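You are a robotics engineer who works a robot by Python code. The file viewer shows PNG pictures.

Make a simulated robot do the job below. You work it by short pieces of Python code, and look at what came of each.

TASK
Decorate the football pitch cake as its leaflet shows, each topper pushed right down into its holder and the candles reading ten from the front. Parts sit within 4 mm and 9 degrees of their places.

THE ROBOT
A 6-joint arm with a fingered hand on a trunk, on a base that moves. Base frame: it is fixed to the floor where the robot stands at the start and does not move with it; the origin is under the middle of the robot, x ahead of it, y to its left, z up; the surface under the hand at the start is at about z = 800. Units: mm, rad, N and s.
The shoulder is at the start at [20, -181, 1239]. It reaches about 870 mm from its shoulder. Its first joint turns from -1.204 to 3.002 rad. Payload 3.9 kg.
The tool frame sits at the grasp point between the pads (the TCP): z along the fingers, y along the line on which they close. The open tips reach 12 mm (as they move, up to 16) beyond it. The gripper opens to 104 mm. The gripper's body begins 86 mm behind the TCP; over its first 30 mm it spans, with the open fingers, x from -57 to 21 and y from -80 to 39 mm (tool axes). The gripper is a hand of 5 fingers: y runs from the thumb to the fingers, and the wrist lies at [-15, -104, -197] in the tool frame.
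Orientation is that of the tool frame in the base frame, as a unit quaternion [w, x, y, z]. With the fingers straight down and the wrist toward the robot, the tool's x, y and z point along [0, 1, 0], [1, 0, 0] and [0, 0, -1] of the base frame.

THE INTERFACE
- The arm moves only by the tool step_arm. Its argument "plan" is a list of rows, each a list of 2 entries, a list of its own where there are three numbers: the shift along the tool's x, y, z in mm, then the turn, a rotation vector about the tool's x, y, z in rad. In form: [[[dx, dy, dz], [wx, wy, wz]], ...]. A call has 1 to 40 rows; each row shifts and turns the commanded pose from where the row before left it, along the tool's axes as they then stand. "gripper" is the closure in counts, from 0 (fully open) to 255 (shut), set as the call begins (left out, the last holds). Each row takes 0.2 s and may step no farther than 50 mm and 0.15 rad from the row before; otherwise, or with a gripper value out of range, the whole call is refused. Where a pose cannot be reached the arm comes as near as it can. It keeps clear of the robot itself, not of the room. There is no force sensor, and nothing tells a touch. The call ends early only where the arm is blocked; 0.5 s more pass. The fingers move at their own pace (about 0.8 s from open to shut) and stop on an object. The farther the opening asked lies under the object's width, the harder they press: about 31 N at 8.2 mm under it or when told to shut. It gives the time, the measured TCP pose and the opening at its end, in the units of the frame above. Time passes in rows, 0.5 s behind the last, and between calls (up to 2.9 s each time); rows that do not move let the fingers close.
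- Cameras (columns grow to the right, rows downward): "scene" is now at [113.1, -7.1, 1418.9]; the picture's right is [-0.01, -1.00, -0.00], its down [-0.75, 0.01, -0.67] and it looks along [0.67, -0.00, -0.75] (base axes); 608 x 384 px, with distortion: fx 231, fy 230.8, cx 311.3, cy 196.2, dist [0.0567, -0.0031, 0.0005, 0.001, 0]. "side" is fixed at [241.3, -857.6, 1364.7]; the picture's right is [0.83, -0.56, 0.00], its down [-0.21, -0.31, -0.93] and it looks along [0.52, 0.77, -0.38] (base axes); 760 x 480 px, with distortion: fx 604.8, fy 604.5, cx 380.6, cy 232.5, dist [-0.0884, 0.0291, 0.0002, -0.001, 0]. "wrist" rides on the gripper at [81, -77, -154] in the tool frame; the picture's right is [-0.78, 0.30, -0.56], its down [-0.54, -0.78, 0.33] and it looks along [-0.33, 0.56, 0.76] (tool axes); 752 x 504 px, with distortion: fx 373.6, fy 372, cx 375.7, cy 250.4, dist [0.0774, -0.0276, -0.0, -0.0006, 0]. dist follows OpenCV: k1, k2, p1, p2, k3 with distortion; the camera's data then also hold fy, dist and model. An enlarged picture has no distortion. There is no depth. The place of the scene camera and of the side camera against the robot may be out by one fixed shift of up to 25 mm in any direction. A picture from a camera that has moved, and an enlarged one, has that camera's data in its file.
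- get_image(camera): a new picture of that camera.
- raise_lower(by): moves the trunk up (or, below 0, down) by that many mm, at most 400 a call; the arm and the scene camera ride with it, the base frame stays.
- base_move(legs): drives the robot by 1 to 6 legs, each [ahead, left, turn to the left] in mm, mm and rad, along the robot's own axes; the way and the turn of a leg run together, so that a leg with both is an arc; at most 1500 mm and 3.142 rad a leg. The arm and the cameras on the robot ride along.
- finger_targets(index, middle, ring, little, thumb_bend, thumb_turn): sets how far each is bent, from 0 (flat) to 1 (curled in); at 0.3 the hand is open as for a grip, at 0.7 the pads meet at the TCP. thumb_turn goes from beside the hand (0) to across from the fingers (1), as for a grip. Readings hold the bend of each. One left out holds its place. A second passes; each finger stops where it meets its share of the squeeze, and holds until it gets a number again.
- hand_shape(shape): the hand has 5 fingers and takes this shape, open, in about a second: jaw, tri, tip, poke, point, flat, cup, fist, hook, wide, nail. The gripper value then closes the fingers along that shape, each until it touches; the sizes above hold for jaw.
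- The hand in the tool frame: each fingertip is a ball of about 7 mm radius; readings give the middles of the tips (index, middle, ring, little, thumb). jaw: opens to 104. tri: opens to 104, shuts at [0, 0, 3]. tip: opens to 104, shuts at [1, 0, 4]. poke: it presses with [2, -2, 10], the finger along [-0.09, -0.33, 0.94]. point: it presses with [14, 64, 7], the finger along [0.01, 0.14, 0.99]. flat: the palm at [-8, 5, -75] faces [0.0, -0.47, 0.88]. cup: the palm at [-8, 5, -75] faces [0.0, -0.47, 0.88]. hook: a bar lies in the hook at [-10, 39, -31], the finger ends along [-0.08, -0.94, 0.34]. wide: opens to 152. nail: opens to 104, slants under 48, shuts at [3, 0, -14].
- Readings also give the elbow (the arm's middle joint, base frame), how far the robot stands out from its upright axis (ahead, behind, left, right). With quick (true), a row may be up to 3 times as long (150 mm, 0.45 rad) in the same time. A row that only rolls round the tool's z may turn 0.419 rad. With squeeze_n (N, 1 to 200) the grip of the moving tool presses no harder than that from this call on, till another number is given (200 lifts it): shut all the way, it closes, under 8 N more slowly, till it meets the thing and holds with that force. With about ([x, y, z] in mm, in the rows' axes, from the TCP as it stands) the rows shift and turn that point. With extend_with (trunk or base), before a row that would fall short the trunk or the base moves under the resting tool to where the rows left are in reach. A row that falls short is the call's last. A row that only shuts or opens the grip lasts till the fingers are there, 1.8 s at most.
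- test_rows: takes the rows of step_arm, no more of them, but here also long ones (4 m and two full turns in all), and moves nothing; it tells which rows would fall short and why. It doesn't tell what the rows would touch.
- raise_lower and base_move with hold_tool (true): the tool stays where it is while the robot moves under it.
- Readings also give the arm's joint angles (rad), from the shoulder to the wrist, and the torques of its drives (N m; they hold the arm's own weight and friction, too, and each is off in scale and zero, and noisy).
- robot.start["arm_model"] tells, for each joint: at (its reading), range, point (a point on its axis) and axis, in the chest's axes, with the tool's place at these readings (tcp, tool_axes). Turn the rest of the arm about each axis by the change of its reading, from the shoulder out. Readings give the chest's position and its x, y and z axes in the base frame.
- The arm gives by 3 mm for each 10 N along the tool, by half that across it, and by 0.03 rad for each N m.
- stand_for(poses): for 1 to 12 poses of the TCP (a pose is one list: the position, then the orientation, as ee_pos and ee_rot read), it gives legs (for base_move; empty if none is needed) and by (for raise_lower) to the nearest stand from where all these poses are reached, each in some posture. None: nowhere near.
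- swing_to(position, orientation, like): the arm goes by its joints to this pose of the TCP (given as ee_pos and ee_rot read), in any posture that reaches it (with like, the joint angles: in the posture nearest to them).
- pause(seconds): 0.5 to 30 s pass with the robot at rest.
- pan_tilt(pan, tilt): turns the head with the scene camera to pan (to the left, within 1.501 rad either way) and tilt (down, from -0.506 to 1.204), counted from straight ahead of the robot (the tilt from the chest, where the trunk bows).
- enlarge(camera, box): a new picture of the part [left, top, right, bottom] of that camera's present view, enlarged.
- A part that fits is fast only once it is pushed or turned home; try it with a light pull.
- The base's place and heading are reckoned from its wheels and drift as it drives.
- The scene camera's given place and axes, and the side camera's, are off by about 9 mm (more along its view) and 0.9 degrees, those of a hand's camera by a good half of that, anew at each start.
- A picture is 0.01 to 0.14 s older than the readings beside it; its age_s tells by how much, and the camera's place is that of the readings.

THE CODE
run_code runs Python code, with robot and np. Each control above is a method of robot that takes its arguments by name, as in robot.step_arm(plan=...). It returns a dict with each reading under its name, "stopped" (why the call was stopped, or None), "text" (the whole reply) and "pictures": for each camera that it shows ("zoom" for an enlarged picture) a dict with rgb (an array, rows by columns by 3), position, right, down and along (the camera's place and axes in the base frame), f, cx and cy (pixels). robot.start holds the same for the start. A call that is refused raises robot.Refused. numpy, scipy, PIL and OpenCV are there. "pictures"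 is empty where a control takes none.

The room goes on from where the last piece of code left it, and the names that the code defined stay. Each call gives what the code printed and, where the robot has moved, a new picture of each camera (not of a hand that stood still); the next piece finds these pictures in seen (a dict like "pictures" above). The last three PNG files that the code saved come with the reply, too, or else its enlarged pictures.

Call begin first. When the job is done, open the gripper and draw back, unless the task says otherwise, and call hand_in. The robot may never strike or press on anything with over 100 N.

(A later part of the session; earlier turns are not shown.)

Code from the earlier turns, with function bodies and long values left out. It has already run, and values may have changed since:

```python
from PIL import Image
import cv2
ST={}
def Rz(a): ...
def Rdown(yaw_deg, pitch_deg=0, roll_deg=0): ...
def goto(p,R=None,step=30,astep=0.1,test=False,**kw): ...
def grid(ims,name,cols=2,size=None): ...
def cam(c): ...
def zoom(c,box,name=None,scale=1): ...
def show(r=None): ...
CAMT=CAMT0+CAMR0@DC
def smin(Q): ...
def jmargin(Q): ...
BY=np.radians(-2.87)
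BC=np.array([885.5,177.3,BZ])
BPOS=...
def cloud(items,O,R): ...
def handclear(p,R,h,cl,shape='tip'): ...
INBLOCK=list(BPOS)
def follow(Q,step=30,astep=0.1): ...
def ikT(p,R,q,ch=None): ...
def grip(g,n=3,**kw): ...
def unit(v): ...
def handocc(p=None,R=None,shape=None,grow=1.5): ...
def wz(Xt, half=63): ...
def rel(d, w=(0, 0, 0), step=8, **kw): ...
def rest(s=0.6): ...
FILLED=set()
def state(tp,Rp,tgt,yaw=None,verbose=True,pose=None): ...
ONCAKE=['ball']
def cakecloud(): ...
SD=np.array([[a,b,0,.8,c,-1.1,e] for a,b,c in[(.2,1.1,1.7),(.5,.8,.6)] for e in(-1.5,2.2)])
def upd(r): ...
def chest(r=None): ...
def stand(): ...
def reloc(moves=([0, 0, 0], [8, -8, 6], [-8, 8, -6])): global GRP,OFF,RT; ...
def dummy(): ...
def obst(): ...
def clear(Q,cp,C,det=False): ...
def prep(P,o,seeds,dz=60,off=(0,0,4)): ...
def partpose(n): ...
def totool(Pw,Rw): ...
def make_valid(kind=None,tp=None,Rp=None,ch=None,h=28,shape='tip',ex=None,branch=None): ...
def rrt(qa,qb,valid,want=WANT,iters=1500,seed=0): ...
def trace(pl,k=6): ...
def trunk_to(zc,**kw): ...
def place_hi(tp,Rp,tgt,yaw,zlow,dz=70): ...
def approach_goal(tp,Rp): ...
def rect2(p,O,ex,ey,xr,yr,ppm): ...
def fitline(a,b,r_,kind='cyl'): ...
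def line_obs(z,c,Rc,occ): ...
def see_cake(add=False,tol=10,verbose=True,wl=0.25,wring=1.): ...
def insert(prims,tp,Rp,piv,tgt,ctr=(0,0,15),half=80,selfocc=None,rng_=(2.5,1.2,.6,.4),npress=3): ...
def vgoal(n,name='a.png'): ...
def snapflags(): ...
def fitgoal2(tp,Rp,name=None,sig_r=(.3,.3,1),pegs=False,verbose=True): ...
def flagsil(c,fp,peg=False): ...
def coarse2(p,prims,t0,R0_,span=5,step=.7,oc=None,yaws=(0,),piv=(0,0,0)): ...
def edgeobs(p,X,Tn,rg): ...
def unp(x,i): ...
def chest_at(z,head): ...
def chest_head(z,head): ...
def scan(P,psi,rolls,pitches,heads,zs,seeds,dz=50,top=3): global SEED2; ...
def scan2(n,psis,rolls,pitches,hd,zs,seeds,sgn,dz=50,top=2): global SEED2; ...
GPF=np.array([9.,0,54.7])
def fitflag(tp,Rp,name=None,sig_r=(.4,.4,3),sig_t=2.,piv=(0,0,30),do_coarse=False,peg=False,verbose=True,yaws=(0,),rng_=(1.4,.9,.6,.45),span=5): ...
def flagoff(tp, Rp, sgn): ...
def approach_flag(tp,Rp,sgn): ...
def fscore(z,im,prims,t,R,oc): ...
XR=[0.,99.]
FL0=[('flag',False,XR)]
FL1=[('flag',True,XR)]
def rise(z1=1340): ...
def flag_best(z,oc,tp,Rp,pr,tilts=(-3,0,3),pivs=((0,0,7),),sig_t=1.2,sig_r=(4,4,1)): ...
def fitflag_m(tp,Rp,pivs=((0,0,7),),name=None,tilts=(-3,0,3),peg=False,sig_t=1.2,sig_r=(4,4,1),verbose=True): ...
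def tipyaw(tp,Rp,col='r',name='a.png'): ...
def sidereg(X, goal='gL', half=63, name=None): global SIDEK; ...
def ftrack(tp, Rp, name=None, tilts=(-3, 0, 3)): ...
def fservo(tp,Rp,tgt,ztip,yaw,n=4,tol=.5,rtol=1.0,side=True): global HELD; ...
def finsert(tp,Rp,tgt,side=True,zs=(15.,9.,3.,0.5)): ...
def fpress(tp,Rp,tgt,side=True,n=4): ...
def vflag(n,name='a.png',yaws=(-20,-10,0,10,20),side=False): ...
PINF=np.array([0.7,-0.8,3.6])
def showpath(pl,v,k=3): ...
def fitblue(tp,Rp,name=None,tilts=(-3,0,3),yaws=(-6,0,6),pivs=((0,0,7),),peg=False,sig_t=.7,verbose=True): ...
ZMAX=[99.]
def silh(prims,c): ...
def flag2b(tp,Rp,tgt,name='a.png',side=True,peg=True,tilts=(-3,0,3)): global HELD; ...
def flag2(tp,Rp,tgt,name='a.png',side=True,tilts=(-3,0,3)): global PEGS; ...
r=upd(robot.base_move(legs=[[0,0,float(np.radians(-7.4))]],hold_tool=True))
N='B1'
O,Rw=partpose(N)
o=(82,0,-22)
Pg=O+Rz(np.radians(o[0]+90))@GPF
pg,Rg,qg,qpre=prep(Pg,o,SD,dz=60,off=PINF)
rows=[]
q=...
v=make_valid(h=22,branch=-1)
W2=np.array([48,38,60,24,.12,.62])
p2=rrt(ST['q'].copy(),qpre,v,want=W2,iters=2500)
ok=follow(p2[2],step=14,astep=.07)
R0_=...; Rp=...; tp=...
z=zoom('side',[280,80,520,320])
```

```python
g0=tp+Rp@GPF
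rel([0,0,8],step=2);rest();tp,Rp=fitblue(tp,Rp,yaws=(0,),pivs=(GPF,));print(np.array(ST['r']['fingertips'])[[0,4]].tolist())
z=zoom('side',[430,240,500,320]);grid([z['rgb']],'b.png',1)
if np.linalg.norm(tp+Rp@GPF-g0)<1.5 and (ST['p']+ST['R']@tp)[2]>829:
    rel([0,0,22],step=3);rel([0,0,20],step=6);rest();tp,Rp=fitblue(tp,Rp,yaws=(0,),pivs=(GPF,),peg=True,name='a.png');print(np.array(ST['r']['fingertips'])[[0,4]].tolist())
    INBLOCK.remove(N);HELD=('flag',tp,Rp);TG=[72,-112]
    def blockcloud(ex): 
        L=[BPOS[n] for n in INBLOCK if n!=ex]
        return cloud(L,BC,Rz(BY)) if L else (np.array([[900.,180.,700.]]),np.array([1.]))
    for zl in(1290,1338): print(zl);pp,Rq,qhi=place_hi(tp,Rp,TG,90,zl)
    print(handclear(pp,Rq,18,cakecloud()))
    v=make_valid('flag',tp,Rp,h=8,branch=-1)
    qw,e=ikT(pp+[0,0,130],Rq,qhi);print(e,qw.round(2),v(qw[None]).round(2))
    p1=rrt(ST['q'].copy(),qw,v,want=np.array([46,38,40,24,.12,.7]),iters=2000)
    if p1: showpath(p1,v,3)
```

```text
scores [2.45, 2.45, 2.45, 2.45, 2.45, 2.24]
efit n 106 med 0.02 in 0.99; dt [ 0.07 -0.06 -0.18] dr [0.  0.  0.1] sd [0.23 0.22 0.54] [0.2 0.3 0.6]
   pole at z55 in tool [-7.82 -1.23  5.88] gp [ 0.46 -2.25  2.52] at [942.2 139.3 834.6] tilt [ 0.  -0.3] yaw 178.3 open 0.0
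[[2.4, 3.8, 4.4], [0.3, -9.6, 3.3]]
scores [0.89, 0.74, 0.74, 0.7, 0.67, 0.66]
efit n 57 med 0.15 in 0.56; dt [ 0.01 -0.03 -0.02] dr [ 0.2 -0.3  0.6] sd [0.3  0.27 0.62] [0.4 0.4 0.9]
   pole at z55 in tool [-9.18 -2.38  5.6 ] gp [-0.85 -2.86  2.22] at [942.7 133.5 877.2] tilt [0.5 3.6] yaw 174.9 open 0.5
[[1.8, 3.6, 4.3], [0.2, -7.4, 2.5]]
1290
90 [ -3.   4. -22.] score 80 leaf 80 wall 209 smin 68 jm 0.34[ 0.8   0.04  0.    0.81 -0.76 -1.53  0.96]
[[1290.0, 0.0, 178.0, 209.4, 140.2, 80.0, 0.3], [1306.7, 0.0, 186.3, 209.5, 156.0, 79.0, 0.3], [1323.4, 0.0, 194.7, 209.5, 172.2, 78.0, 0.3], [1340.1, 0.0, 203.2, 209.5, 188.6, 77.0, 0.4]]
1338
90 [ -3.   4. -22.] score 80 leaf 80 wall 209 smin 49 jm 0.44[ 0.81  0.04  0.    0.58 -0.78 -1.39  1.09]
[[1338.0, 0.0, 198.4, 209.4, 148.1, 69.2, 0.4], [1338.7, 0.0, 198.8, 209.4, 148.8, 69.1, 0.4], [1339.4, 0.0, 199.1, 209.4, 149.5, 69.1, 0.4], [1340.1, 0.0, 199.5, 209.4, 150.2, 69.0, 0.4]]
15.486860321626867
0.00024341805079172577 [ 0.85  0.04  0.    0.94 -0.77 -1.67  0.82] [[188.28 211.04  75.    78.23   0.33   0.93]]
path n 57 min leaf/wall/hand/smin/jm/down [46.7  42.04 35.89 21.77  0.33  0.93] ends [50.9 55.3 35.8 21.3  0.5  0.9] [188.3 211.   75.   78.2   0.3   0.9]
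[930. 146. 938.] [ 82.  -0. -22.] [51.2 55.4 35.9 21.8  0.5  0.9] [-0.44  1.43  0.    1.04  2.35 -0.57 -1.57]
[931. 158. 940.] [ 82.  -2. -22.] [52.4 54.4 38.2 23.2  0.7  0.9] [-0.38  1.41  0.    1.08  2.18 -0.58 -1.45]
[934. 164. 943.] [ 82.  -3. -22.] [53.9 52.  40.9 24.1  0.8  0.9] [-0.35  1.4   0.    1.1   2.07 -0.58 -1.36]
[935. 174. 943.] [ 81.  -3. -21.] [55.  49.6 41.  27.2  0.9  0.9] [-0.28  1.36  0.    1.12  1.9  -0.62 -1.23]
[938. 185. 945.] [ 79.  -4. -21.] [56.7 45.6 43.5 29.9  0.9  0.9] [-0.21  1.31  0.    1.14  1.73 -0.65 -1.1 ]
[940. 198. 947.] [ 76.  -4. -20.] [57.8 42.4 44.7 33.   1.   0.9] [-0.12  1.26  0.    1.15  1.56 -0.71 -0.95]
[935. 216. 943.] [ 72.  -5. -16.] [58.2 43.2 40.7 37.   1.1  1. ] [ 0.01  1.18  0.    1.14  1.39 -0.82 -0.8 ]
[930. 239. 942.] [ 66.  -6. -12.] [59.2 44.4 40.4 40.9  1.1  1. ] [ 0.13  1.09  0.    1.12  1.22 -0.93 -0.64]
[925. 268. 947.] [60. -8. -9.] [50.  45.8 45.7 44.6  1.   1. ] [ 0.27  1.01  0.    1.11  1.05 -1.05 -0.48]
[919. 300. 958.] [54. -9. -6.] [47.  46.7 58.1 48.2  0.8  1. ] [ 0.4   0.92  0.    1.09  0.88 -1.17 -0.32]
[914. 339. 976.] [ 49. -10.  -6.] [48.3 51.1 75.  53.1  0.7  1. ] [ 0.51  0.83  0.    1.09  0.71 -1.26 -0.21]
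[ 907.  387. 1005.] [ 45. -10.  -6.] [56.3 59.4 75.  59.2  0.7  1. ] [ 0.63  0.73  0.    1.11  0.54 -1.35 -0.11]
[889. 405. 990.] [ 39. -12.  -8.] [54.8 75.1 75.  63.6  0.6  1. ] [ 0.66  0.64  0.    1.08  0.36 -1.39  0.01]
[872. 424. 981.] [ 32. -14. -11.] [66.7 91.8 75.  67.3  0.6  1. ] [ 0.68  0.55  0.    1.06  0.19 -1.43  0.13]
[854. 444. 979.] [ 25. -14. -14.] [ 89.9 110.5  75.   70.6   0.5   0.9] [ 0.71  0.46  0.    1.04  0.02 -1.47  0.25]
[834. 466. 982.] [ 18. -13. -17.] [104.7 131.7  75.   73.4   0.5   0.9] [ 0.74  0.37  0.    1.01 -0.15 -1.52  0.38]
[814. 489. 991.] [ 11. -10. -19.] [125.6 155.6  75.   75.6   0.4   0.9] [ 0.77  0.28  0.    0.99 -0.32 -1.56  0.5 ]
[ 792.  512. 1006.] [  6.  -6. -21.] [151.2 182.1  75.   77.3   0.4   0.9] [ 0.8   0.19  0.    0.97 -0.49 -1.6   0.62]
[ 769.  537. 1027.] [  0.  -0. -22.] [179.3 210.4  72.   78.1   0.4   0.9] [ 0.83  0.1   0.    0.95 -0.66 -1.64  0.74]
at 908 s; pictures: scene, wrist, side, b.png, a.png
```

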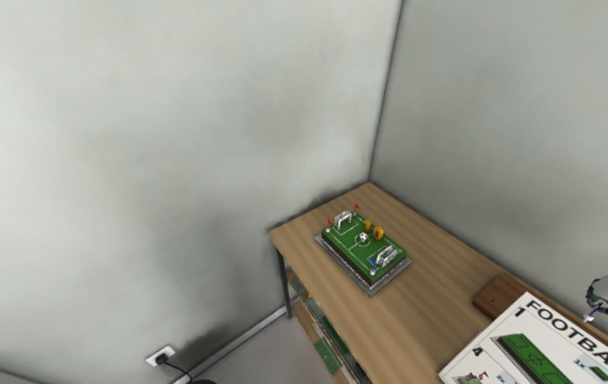

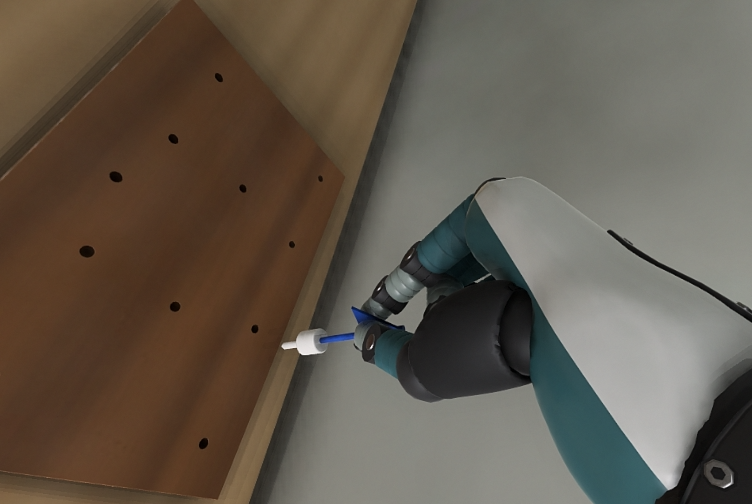

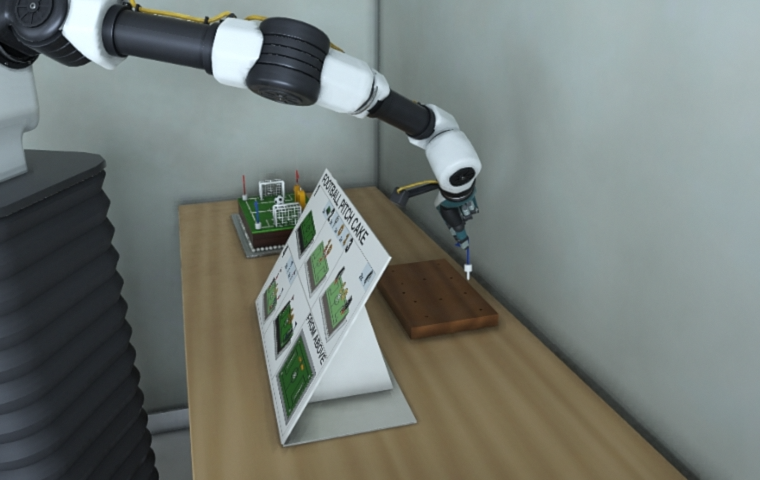

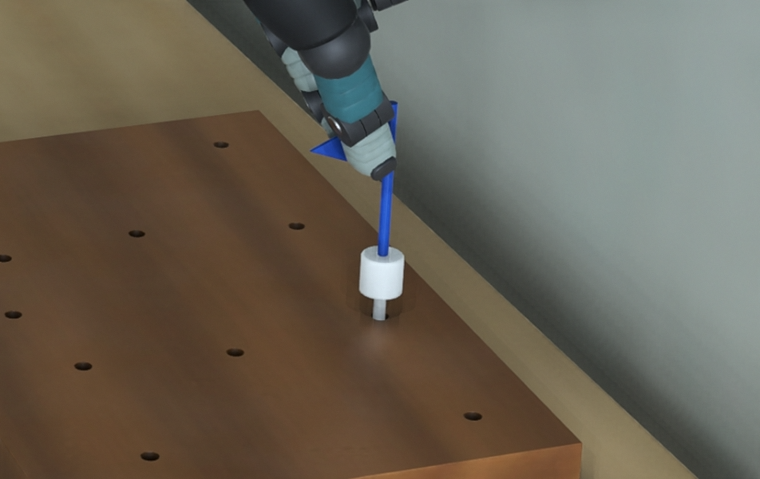

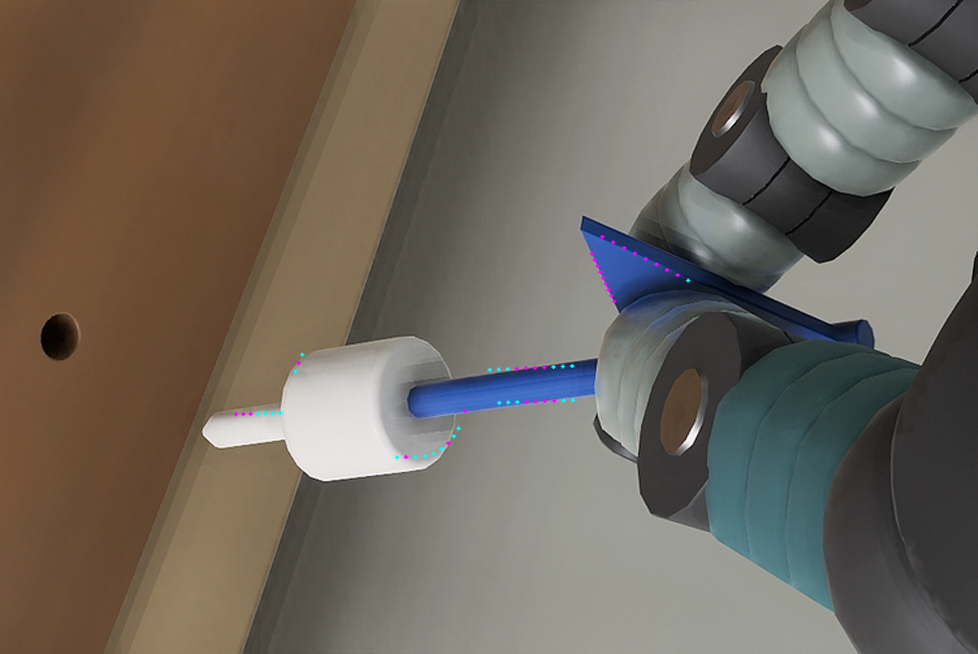

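```python
tp,Rp=fitblue(g0-R0_@GPF,R0_,yaws=(0,),tilts=(-9,-6,-3,0,3,6,9),pivs=(GPF,),peg=True,name='a.png');HELD=('flag',tp,Rp)
for zl in(1290,1338): print(zl);pp,Rq,qhi=place_hi(tp,Rp,TG,90,zl)
print(handclear(pp,Rq,18,cakecloud()))
```

```text
scores [2.34, 2.34, 2.34, 2.34, 2.34, 2.29]
efit n 117 med 0.02 in 0.98; dt [ 0.02 -0.01 -0.01] dr [ 0.1 -0.   0.2] sd [0.22 0.21 0.55] [0.2 0.2 0.6]
   pole at z55 in tool [-8.05 -0.6   5.88] gp [ 0.27 -1.29  2.53] at [942.  130.6 877. ] tilt [0.5 8.6] yaw 176.1 open 0.5
1290
90 [ -4.   9. -21.] score 79 leaf 79 wall 209 smin 71 jm 0.36[ 0.76  0.02  0.    0.84 -0.85 -1.52  1.03]
[[1290.0, 0.0, 179.1, 209.1, 134.3, 83.1, 0.4], [1306.7, 0.0, 187.4, 209.1, 150.3, 82.2, 0.4], [1323.4, 0.0, 195.8, 209.1, 166.6, 81.2, 0.4], [1340.1, 0.0, 204.3, 209.1, 183.0, 80.3, 0.4]]
1338
90 [ -4.   9. -21.] score 79 leaf 79 wall 209 smin 53 jm 0.42[ 0.77  0.02  0.    0.62 -0.87 -1.39  1.17]
[[1338.0, 0.0, 199.6, 209.1, 144.7, 72.6, 0.4], [1338.7, 0.0, 199.9, 209.1, 145.4, 72.5, 0.4], [1339.4, 0.0, 200.3, 209.1, 146.1, 72.5, 0.4], [1340.1, 0.0, 200.7, 209.1, 146.8, 72.4, 0.4]]
13.30426314161836
at 908 s; pictures: a.png
```

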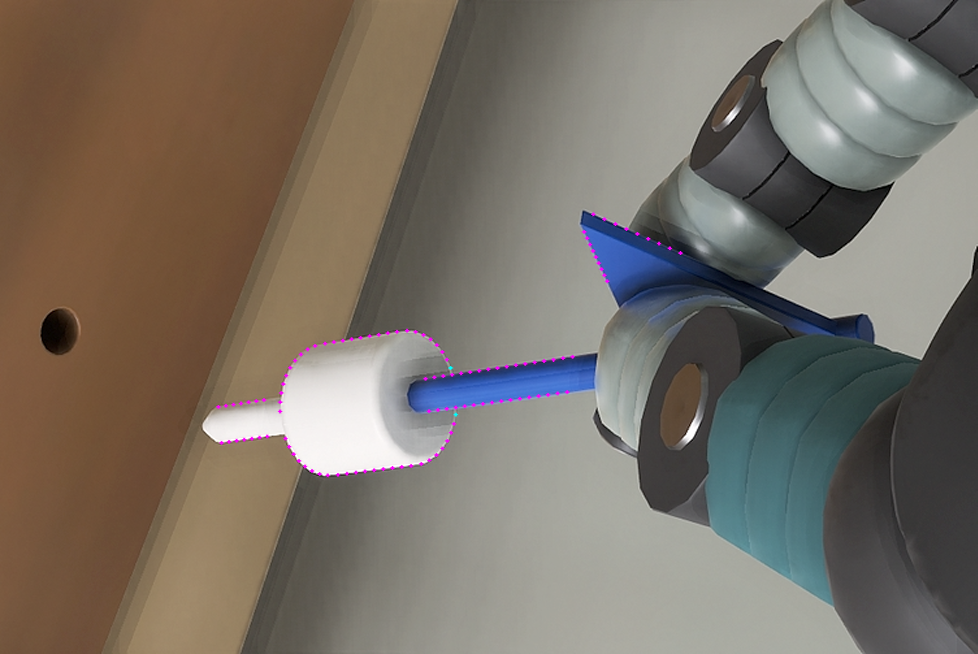

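```python
v=make_valid('flag',tp,Rp,h=8,branch=-1)
qw,e=ikT(pp+[0,0,130],Rq,qhi);print(e,qw.round(2),v(qw[None]).round(2))
p1=rrt(ST['q'].copy(),qw,v,want=np.array([46,38,40,24,.12,.7]),iters=2000)
if p1:
    trace(p1,5);ok=follow(p1[2],step=12,astep=.06);rest();show()
    tp,Rp=fitblue(tp,Rp,yaws=(0,),tilts=(-6,-3,0,3,6),pivs=(GPF,),peg=True,name='a.png');HELD=('flag',tp,Rp)
    s=state(tp,Rp,TG,pose=see_cake())
```

```text
0.000202568002303242 [ 0.81  0.02  0.    0.97 -0.85 -1.65  0.87] [[182.57 210.72  75.    81.55   0.36   0.92]]
path n 57 min leaf/wall/hand/smin/jm/down [46.11 49.66 34.59 21.91  0.36  0.91] ends [50.9 55.3 35.7 21.3  0.5  0.9] [182.6 210.7  75.   81.6   0.4   0.9]
929 145 937 (81 0 -22) | 930 162 937 (82 -2 -21) | 934 183 943 (81 -3 -21) | 927 205 943 (77 -5 -16) | 915 234 944 (70 -9 -10) | 904 268 949 (60 -13 -7) | 892 309 968 (47 -18 -6) | 876 351 981 (33 -20 -9) | 855 392 971 (21 -18 -15) | 828 438 976 (11 -13 -20) | 796 489 997 (3 -4 -22) | 759 541 1034 (-3 6 -21)
t 923.2 p [ 753.8  550.5 1038.6] ypr [ -4.3   8.2 -21.3] open 0.1 q [ 0.8   0.03  0.    0.99 -0.84 -1.65  0.86] cz 1339.3
scores [2.4, 2.4, 2.4, 2.4, 2.4, 2.38]
efit n 120 med 0.03 in 0.99; dt [ 0.05 -0.08 -0.09] dr [-0.1  0.  -0.2] sd [0.22 0.22 0.54] [0.2 0.2 0.6]
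   pole at z55 in tool [-7.67 -1.66  6.15] gp [ 0.65 -2.24  2.78] at [753.1 541.4 980.8] tilt [-1.3 -0.2] yaw 89.5 open 0.1
holders ['BR'] lines 56 rms 0.05 tool [  73.33 -103.    181.99] cake at [680.1 653.2 856.6] drot [ 0.08  0.02 -0.01]
tip [  0.96   0.12 106.15] seat [  0.57   0.02 124.14] tilt [-1.2 -0.3] yaw 89.3
at 923 s; pictures: scene, wrist, side, a.png
```

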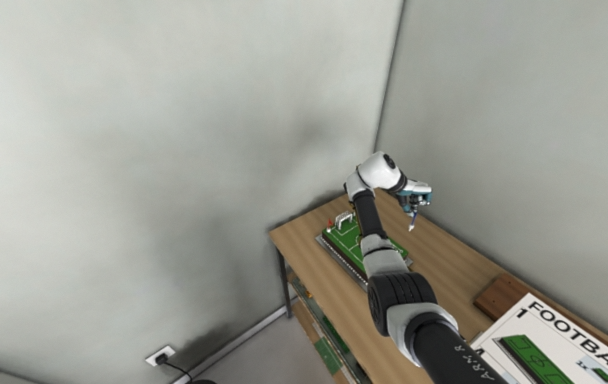

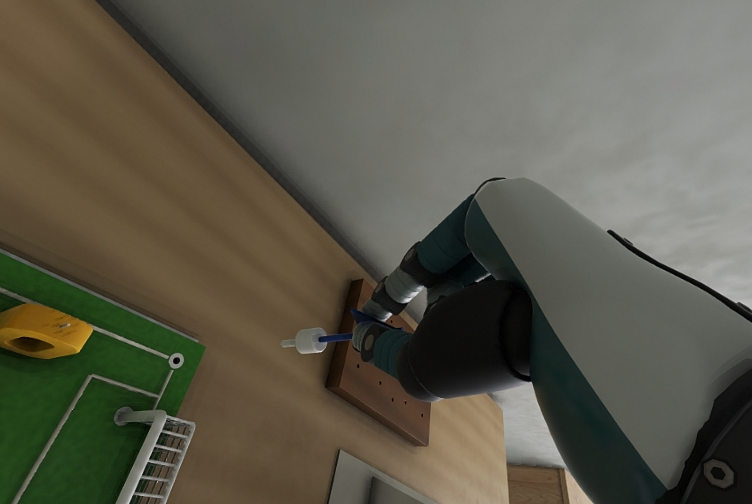

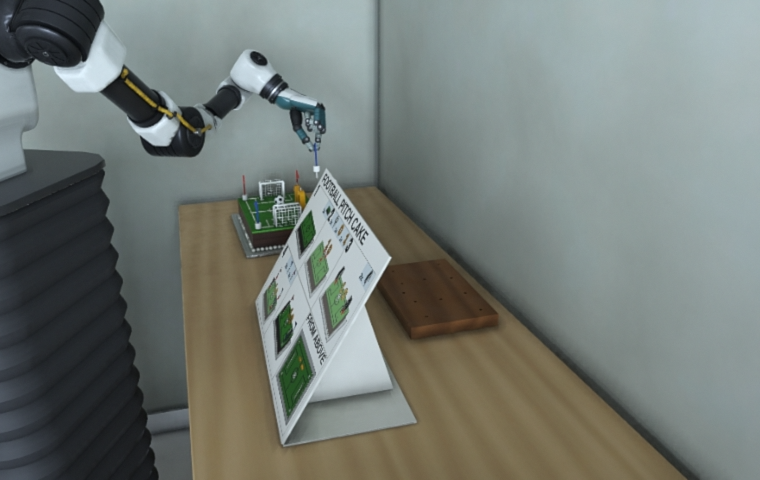

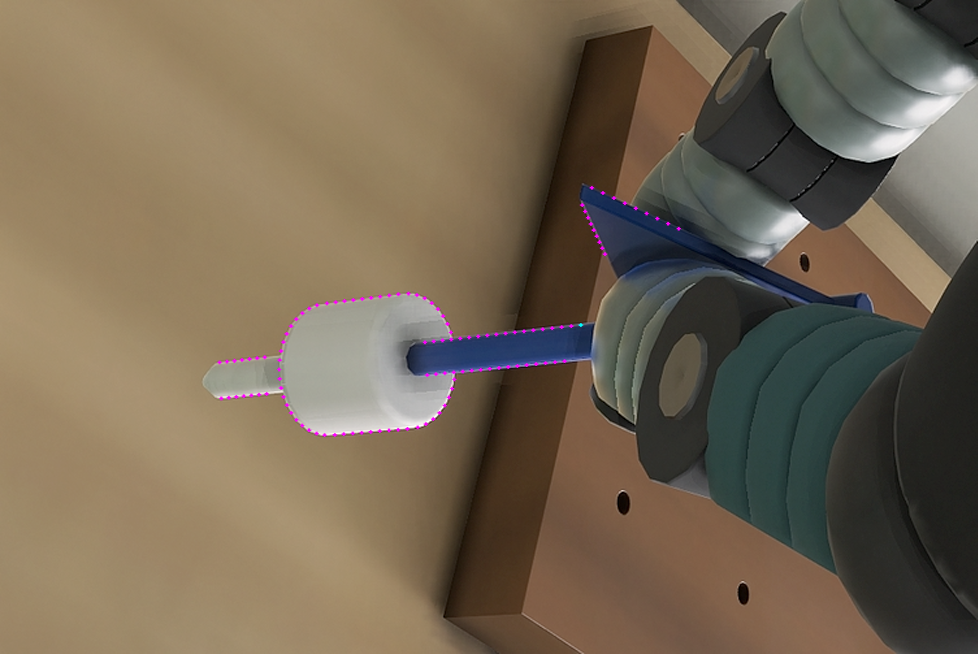

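```python
trunk_to(1290);rest()
BIAS=0.8*unit(tp+Rp@[0,0,30]-CAMT);tp=tp+BIAS
def flag2(tp,Rp,tgt,name='a.png',side=False,tilts=(-3,0,3)):
    global HELD
    seat=state(tp,Rp,tgt,verbose=False)[2];peg=seat[2]>17
    t1,R1=fitblue(tp-BIAS,Rp,tilts=tilts,yaws=(0,),pivs=(GPF,),peg=peg,sig_t=.7,verbose=False,name=name)
    z=wz(t1+R1@[5,0,26],90);sc=fscore(z,np.sqrt(cv2.GaussianBlur(z['rgb'].astype(np.float32),(0,0),1.)+8),FL1 if peg else FL0,t1,R1,handocc(grow=.5))
    if sc<1.7:
        print('low score',sc);t1,R1=fitblue(tp-BIAS,Rp,tilts=(-9,-6,-3,0,3,6,9),yaws=(0,),pivs=(GPF,),peg=peg,sig_t=.7,name=name)
    tp,Rp=t1+BIAS,R1
    if HELD: HELD=('flag',tp,Rp)
    state(tp,Rp,tgt);print('   gp in tool',(tp+Rp@GPF).round(2),'score %.2f'%sc);return tp,Rp
tp,Rp=fservo(tp,Rp,TG,25.,89.5,n=1,rtol=1.2,side=False)
tp,Rp=fservo(tp,Rp,TG,3.5,89.5,n=4,rtol=1.3,side=False)
pose=see_cake();tp,Rp=flag2(tp,Rp,TG)
```

```text
t 924.5 p [753.6 551.2 991.2] ypr [ -4.3   8.2 -21.2] open 0.1 q [ 0.8   0.03  0.    1.01 -0.85 -1.66  0.85] cz 1289.9
tip [ 0.76  0.72 57.22] seat [ 0.42  0.57 75.22] tilt [-1.1 -0.5] yaw 89.9
   gp in tool [ 0.22 -1.87  3.4 ] score 2.20
tip [ 0.84 -1.39 24.5 ] seat [ 0.88 -1.38 42.5 ] tilt [0.1 0. ] yaw 89.9
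   gp in tool [ 0.13 -2.03  3.39] score 2.07
tip [ 0.86 -1.38 24.5 ] seat [ 0.89 -1.37 42.5 ] tilt [0.1 0.1] yaw 89.8
   gp in tool [ 0.15 -2.04  3.36] score 2.08
tip [1.21 1.4  2.81] seat [ 1.23  1.42 20.81] tilt [0.1 0.1] yaw 89.8
   gp in tool [ 0.19 -2.08  3.28] score 2.32
tip [-0.02  0.1   3.16] seat [-0.    0.15 21.16] tilt [0.  0.2] yaw 89.8
   gp in tool [ 0.21 -2.1   3.25] score 2.32
holders ['BR'] lines 128 rms 0.07 tool [  73.78 -101.79   79.23] cake at [680.  653.3 857.1] drot [ 0.02 -0.09 -0.02]
tip [-0.04  0.12  3.27] seat [-0.05  0.18 21.27] tilt [-0.   0.2] yaw 89.8
   gp in tool [ 0.22 -2.11  3.22] score 2.32
at 932 s; pictures: scene, wrist, side, a.png
```

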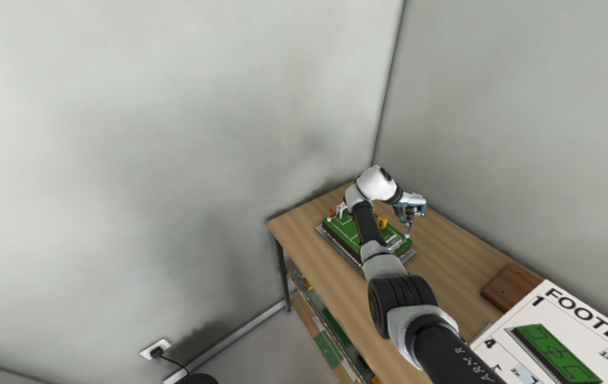

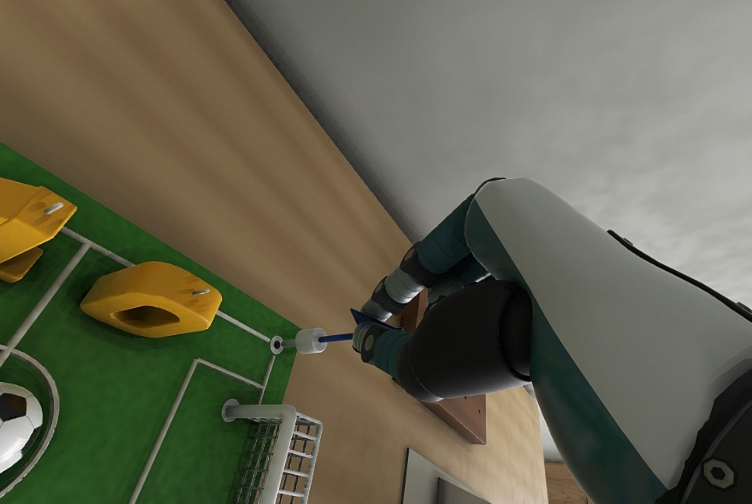

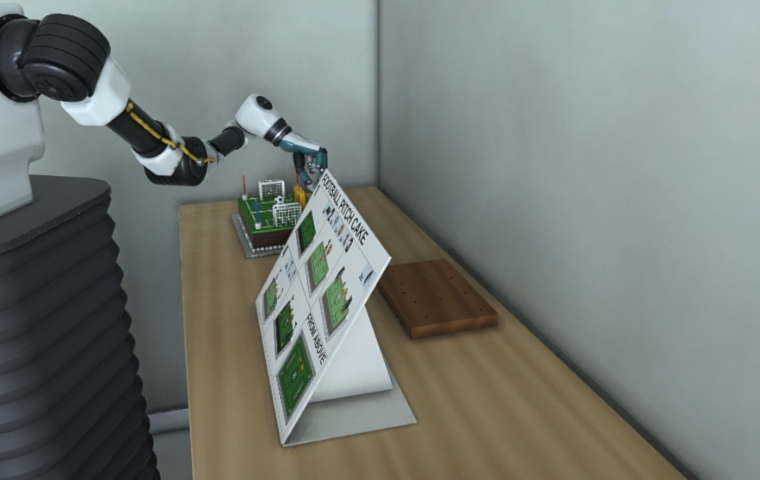

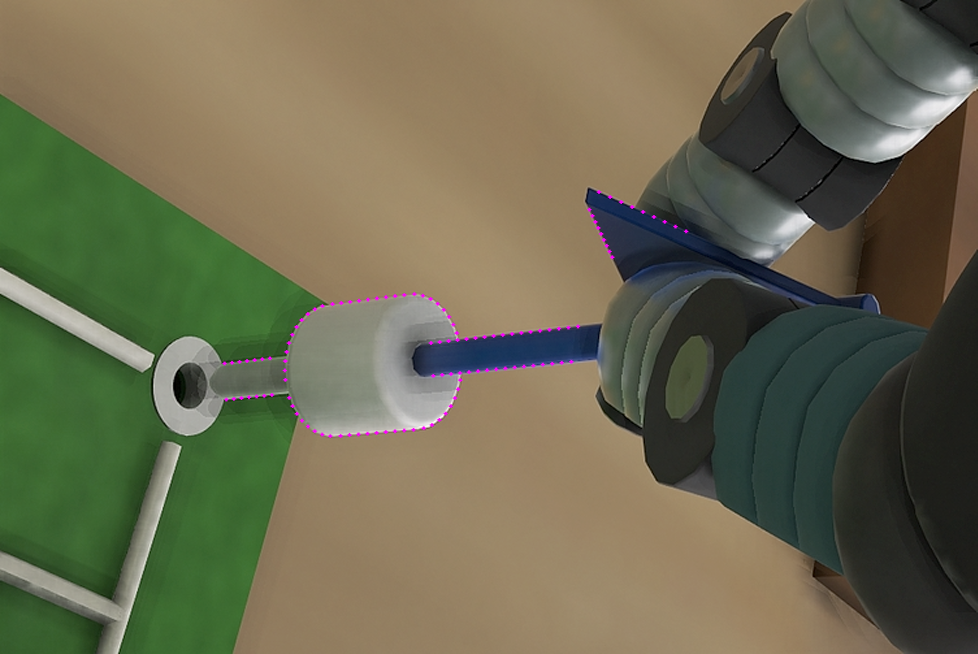

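```python
FILLED.add('BR');pose=see_cake()
ok,tp,Rp=finsert(tp,Rp,TG,side=False,zs=(16.,12.,7.,3.,0.7));print(ok)
if ok: tp,Rp=fpress(tp,Rp,TG,side=False,n=3)
tp,Rp=flag2(tp,Rp,TG)
```

```text
holders ['BR'] lines 127 rms 0.05 tool [  73.85 -101.81   79.14] cake at [679.9 653.3 857.2] drot [ 0.04 -0.06 -0.  ]
tip [-0.05  0.14  3.27] seat [-0.06  0.2  21.27] tilt [-0.   0.2] yaw 89.8
   gp in tool [ 0.23 -2.11  3.2 ] score 2.33
      tq 17.95 7.12
tip [-0.47 -0.13 -0.92] seat [-0.42 -0.09 17.08] tilt [0.2 0.2] yaw 89.8
   gp in tool [ 0.23 -2.13  3.19] score 2.34
      tq 17.63 7.6
tip [-0.99 -0.54 -7.23] seat [-0.87 -0.48 10.77] tilt [0.4 0.2] yaw 92.0
   gp in tool [-0.03 -2.2   3.48] score 2.37
      tq 17.77 7.06
tip [  0.19  -0.73 -10.57] seat [ 0.3  -0.69  7.43] tilt [0.4 0.1] yaw 91.4
   gp in tool [ 0.02 -2.08  3.6 ] score 2.37
      tq 17.7 7.05
tip [ -0.64  -0.53 -14.88] seat [-0.51 -0.26  3.12] tilt [0.4 0.9] yaw 91.2
   gp in tool [-0.01 -2.11  3.67] score 2.41
      tq 17.32 7.36
tip [  0.28  -0.76 -17.38] seat [ 0.41 -0.51  0.62] tilt [0.4 0.8] yaw 91.2
   gp in tool [ 0.06 -2.18  3.53] score 2.42
      tq 17.3 7.23
True
tip [  0.38  -0.71 -18.4 ] seat [ 0.5  -0.42 -0.4 ] tilt [0.4 0.9] yaw 91.2
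   gp in tool [-0.01 -2.13  3.63] score 2.43
      tool z 57.74 tq 17.41 6.98
tip [  0.38  -0.69 -19.15] seat [ 0.51 -0.35 -1.16] tilt [0.4 1.1] yaw 91.1
   gp in tool [-0.06 -2.08  3.65] score 2.32
      tool z 56.94 tq 17.26 6.96
tip [  0.46  -1.   -19.26] seat [ 0.43 -0.71 -1.26] tilt [-0.1  0.9] yaw 91.2
   gp in tool [-0.21 -1.95  3.59] score 2.31
      tool z 56.76 tq 16.5 6.16
tip [  0.5   -1.07 -19.32] seat [ 0.47 -0.77 -1.33] tilt [-0.1  0.9] yaw 91.1
   gp in tool [-0.2  -1.93  3.65] score 2.31
at 943 s; pictures: scene, wrist, side, a.png
```

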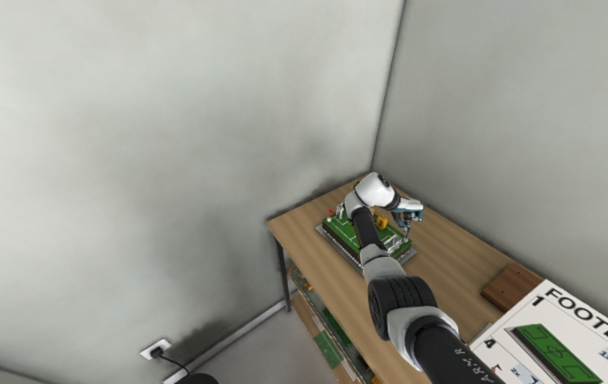

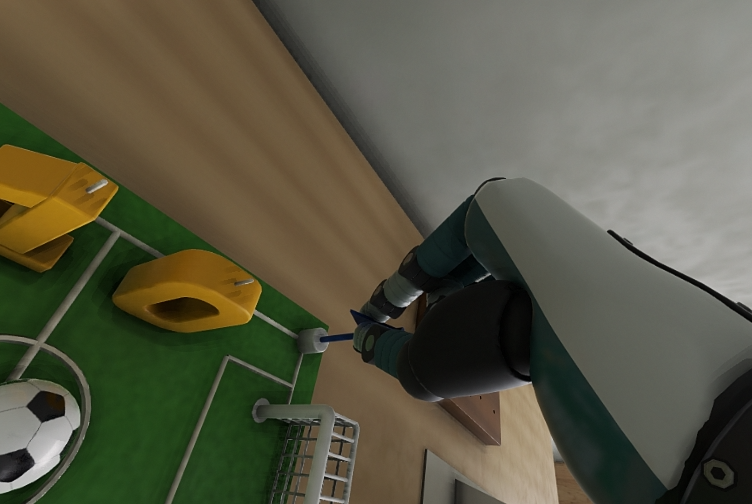

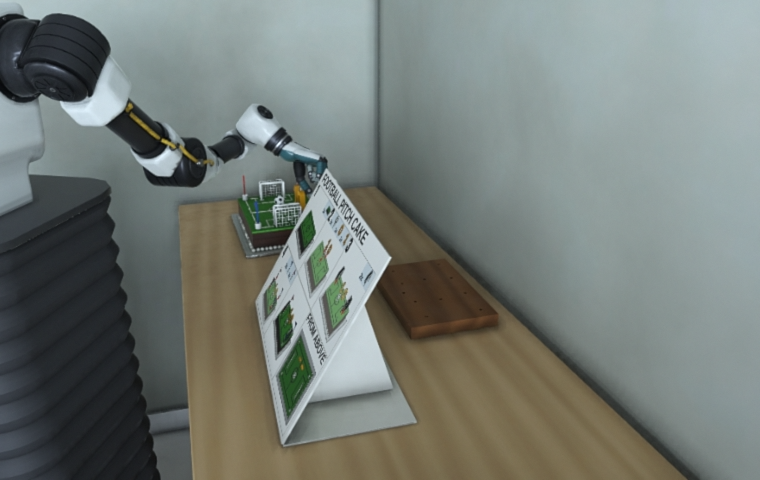

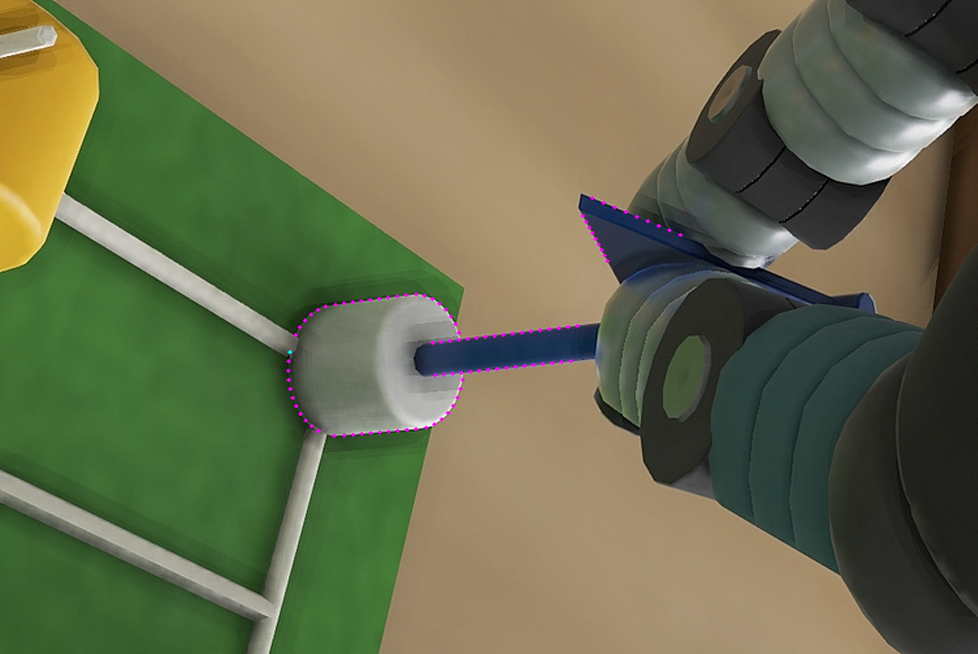

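```python
rel([0,0,1.0],step=1.);rest()
grip(240,3);grip(208,4);rest();show();HELD=None;ZMAX[0]=99.
t1,R1=vflag('BR')
rel([0,0,24],step=3);rel([0,0,50],step=12);rest();ONCAKE.append('BR');OB=obst()
t1,R1=vflag('BR')
```

```text
t 947.6 p [753.9 551.9 913.4] ypr [ -4.7   7.  -22. ] open 21.6 q [ 0.78  0.03  0.    0.81 -0.83 -1.53  1.01] cz 1290.0
efit n 177 med 0.02 in 0.97; dt [-0.04  0.04  0.11] dr [ 0. -0. -0.] sd [0.18 0.16 0.43] [0.1 0.2 0.3]
tip [  0.5    0.13 -18.86] seat [ 0.53  0.14 -0.86] tilt [0.1 0. ] yaw 88.9
efit n 185 med 0.02 in 0.97; dt [-0.01  0.02  0.12] dr [ 0. -0.  0.] sd [0.13 0.15 0.64] [0.1 0.2 0.3]
tip [  0.48   0.15 -18.58] seat [ 0.5   0.08 -0.58] tilt [ 0.  -0.2] yaw 89.1
at 952 s; pictures: scene, wrist, side, a.png
```

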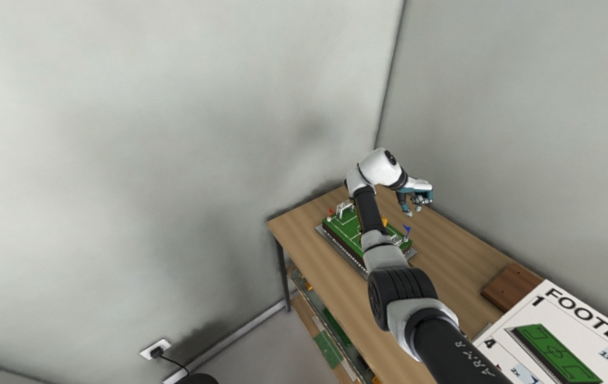

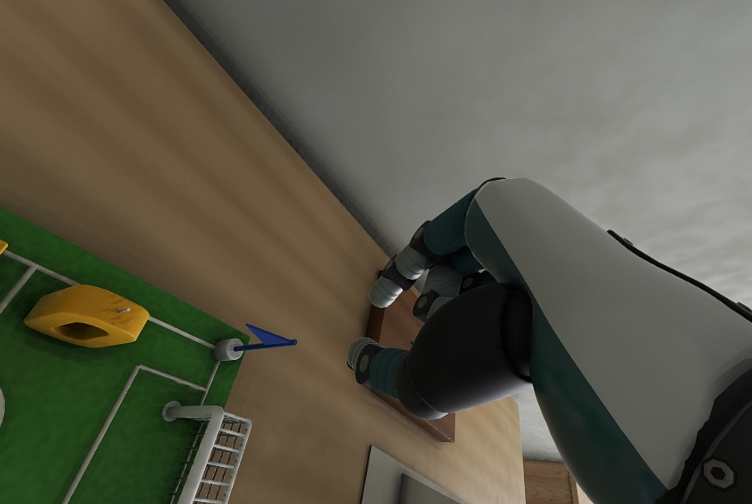

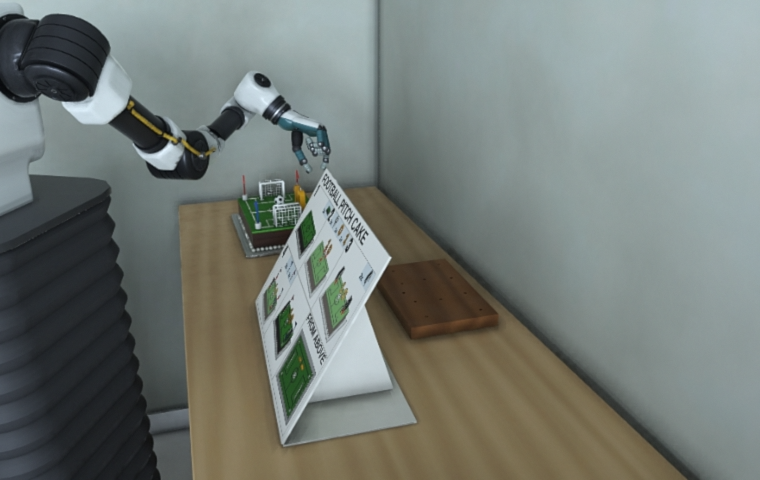

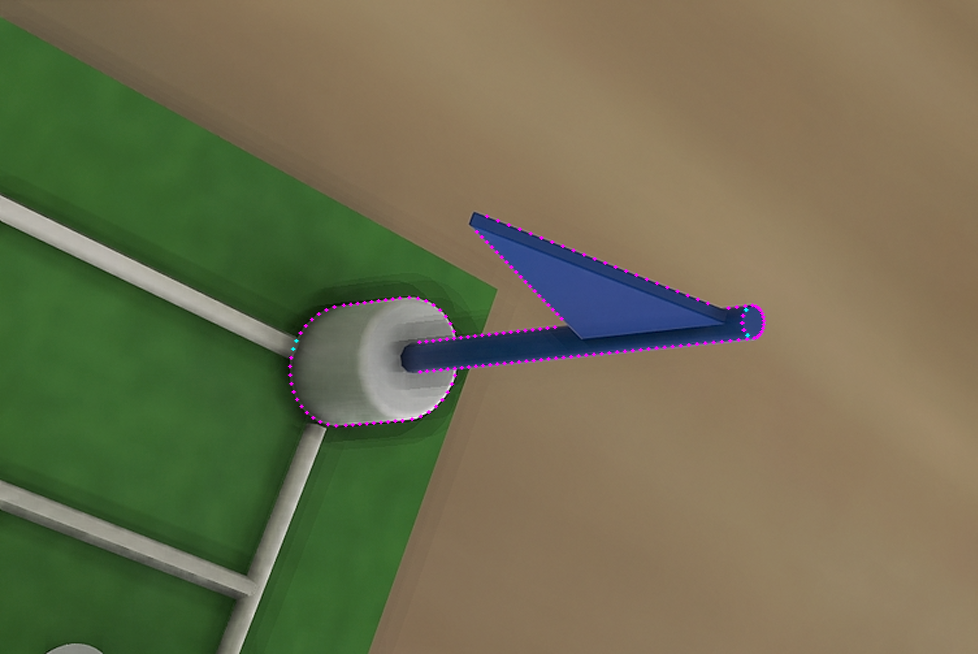

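```python
goto(ST['p']+[0,0,50],ST['R'],12);trunk_to(1340)
goto(np.array([640,580,1110.]),Rdown(0,0,0),15);rest();show()
z=zoom('wrist',[0,150,480,470]);grid([z['rgb']],'a.png',1)
r=upd(robot.pan_tilt(pan=-1.15,tilt=0.75))
p=cam('scene');print(p['rgb'].shape)
```

```text
t 954.3 p [ 753.8  551.2 1086.2] ypr [ -4.6   7.  -22. ] open 21.6 q [ 0.88  0.03  0.    1.01 -0.84 -1.74  0.78] cz 1339.9
t 956.9 p [ 639.3  581.2 1110.3] ypr [0.1 0.3 0. ] open 21.6 q [ 0.69 -0.14  0.    1.59 -0.72 -1.86  0.75] cz 1338.8
(384, 608, 3)
at 959 s; pictures: scene, wrist, side, a.png
```

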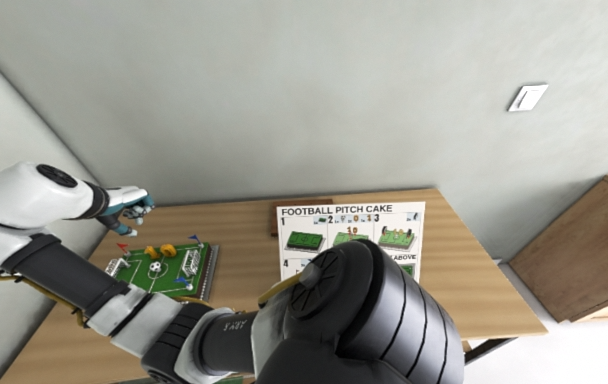

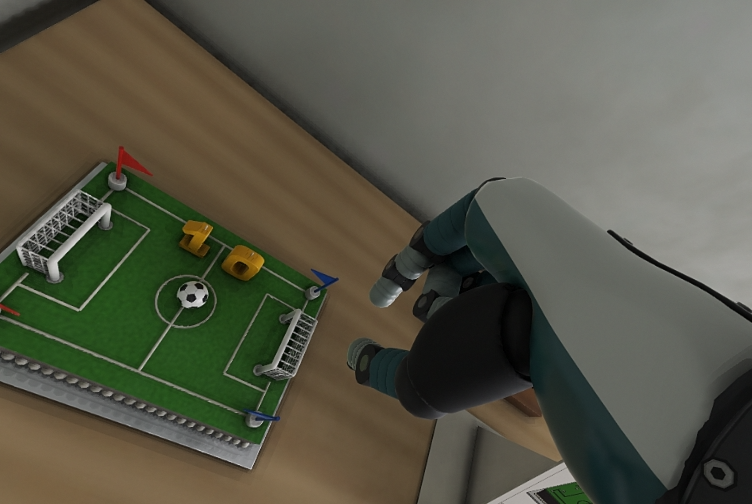

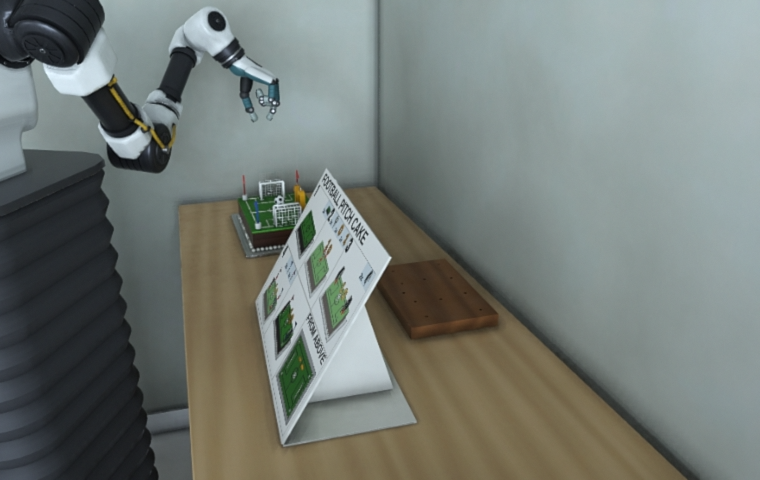

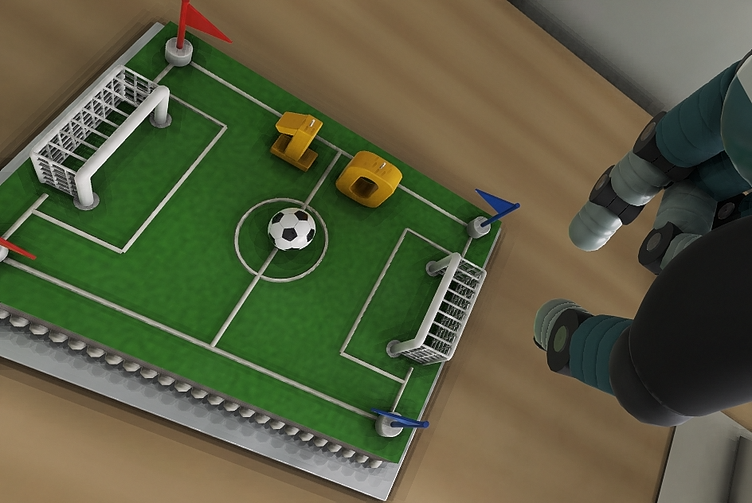

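```python
ps=cam('side')
def rectify(cor,W,H,boxes):
    # cor: leaflet corners in the side picture (tl,tr,br,bl)
    d=[]
    for u in cor:
        xy=cv2.undistortPoints(np.array([[u]],float),np.array([[604.8,0,380.6],[0,604.5,232.5],[0,0,1]]),np.array([-0.0884,0.0291,0.0002,-0.001,0]))[0,0]
        d.append(xy[0]*np.array(ps['right'])+xy[1]*np.array(ps['down'])+np.array(ps['along']))
    out=np.zeros((H,W,3),np.uint8)
    for b in boxes:
        z=zoom('side',b);uv=np.array([[z['cx']+z['f']*(a@z['right'])/(a@z['along']),z['cy']+z['f']*(a@z['down'])/(a@z['along'])] for a in d],np.float32)
        M=cv2.getPerspectiveTransform(uv,np.float32([[0,0],[W,0],[W,H],[0,H]]));w=cv2.warpPerspective(z['rgb'],M,(W,H),flags=cv2.INTER_CUBIC);m=cv2.erode(cv2.warpPerspective(np.ones(z['rgb'].shape[:2],np.uint8),M,(W,H)),np.ones((7,7),np.uint8))>0;out[m]=w[m]
    return out
im=rectify([(326,169.5),(390,258),(282,444),(256,305)],1400,1000,[[270,165,396,245],[270,230,396,310],[250,290,376,370],[245,360,371,445],[245,255,371,335]])
Image.fromarray(im).save('a.png')
for n in('FL','BL','FR','BR'):
    try: print(n,end=' ');vflag(n,name=None,yaws=(-6,0,6))
    except Exception as e: print('not in view',e)
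```

```text
FL efit n 29 med 0.02 in 1.00; dt [ 0.    0.02 -0.  ] dr [-0.  -0.1 -0.1] sd [0.23 0.34 0.78] [0.5 1.1 1. ]
tip [  0.14  -0.   -18.32] seat [ 0.22  0.25 -0.33] tilt [0.2 0.8] yaw -92.8
BL efit n 189 med 0.06 in 0.90; dt [-0.01 -0.05 -0.09] dr [-0.  0. -0.] sd [0.17 0.31 0.67] [0.1 0.1 0.3]
tip [ -0.99   0.55 -18.48] seat [-0.9   0.54 -0.48] tilt [ 0.3 -0. ] yaw -90.8
FR efit n 161 med 0.05 in 0.94; dt [ 0.02 -0.01 -0.06] dr [ 0. -0.  0.] sd [0.24 0.09 0.74] [0.1 0.1 0.2]
tip [ -0.84  -0.18 -18.27] seat [-0.78 -0.22 -0.27] tilt [ 0.2 -0.1] yaw 94.4
BR efit n 190 med 0.06 in 0.97; dt [ 0.01 -0.01 -0.06] dr [-0.  0. -0.] sd [0.21 0.32 0.67] [0.1 0.1 0.3]
tip [  0.14  -0.07 -18.13] seat [ 0.21 -0.06 -0.13] tilt [0.2 0. ] yaw 89.0
at 959 s; pictures: a.png
```

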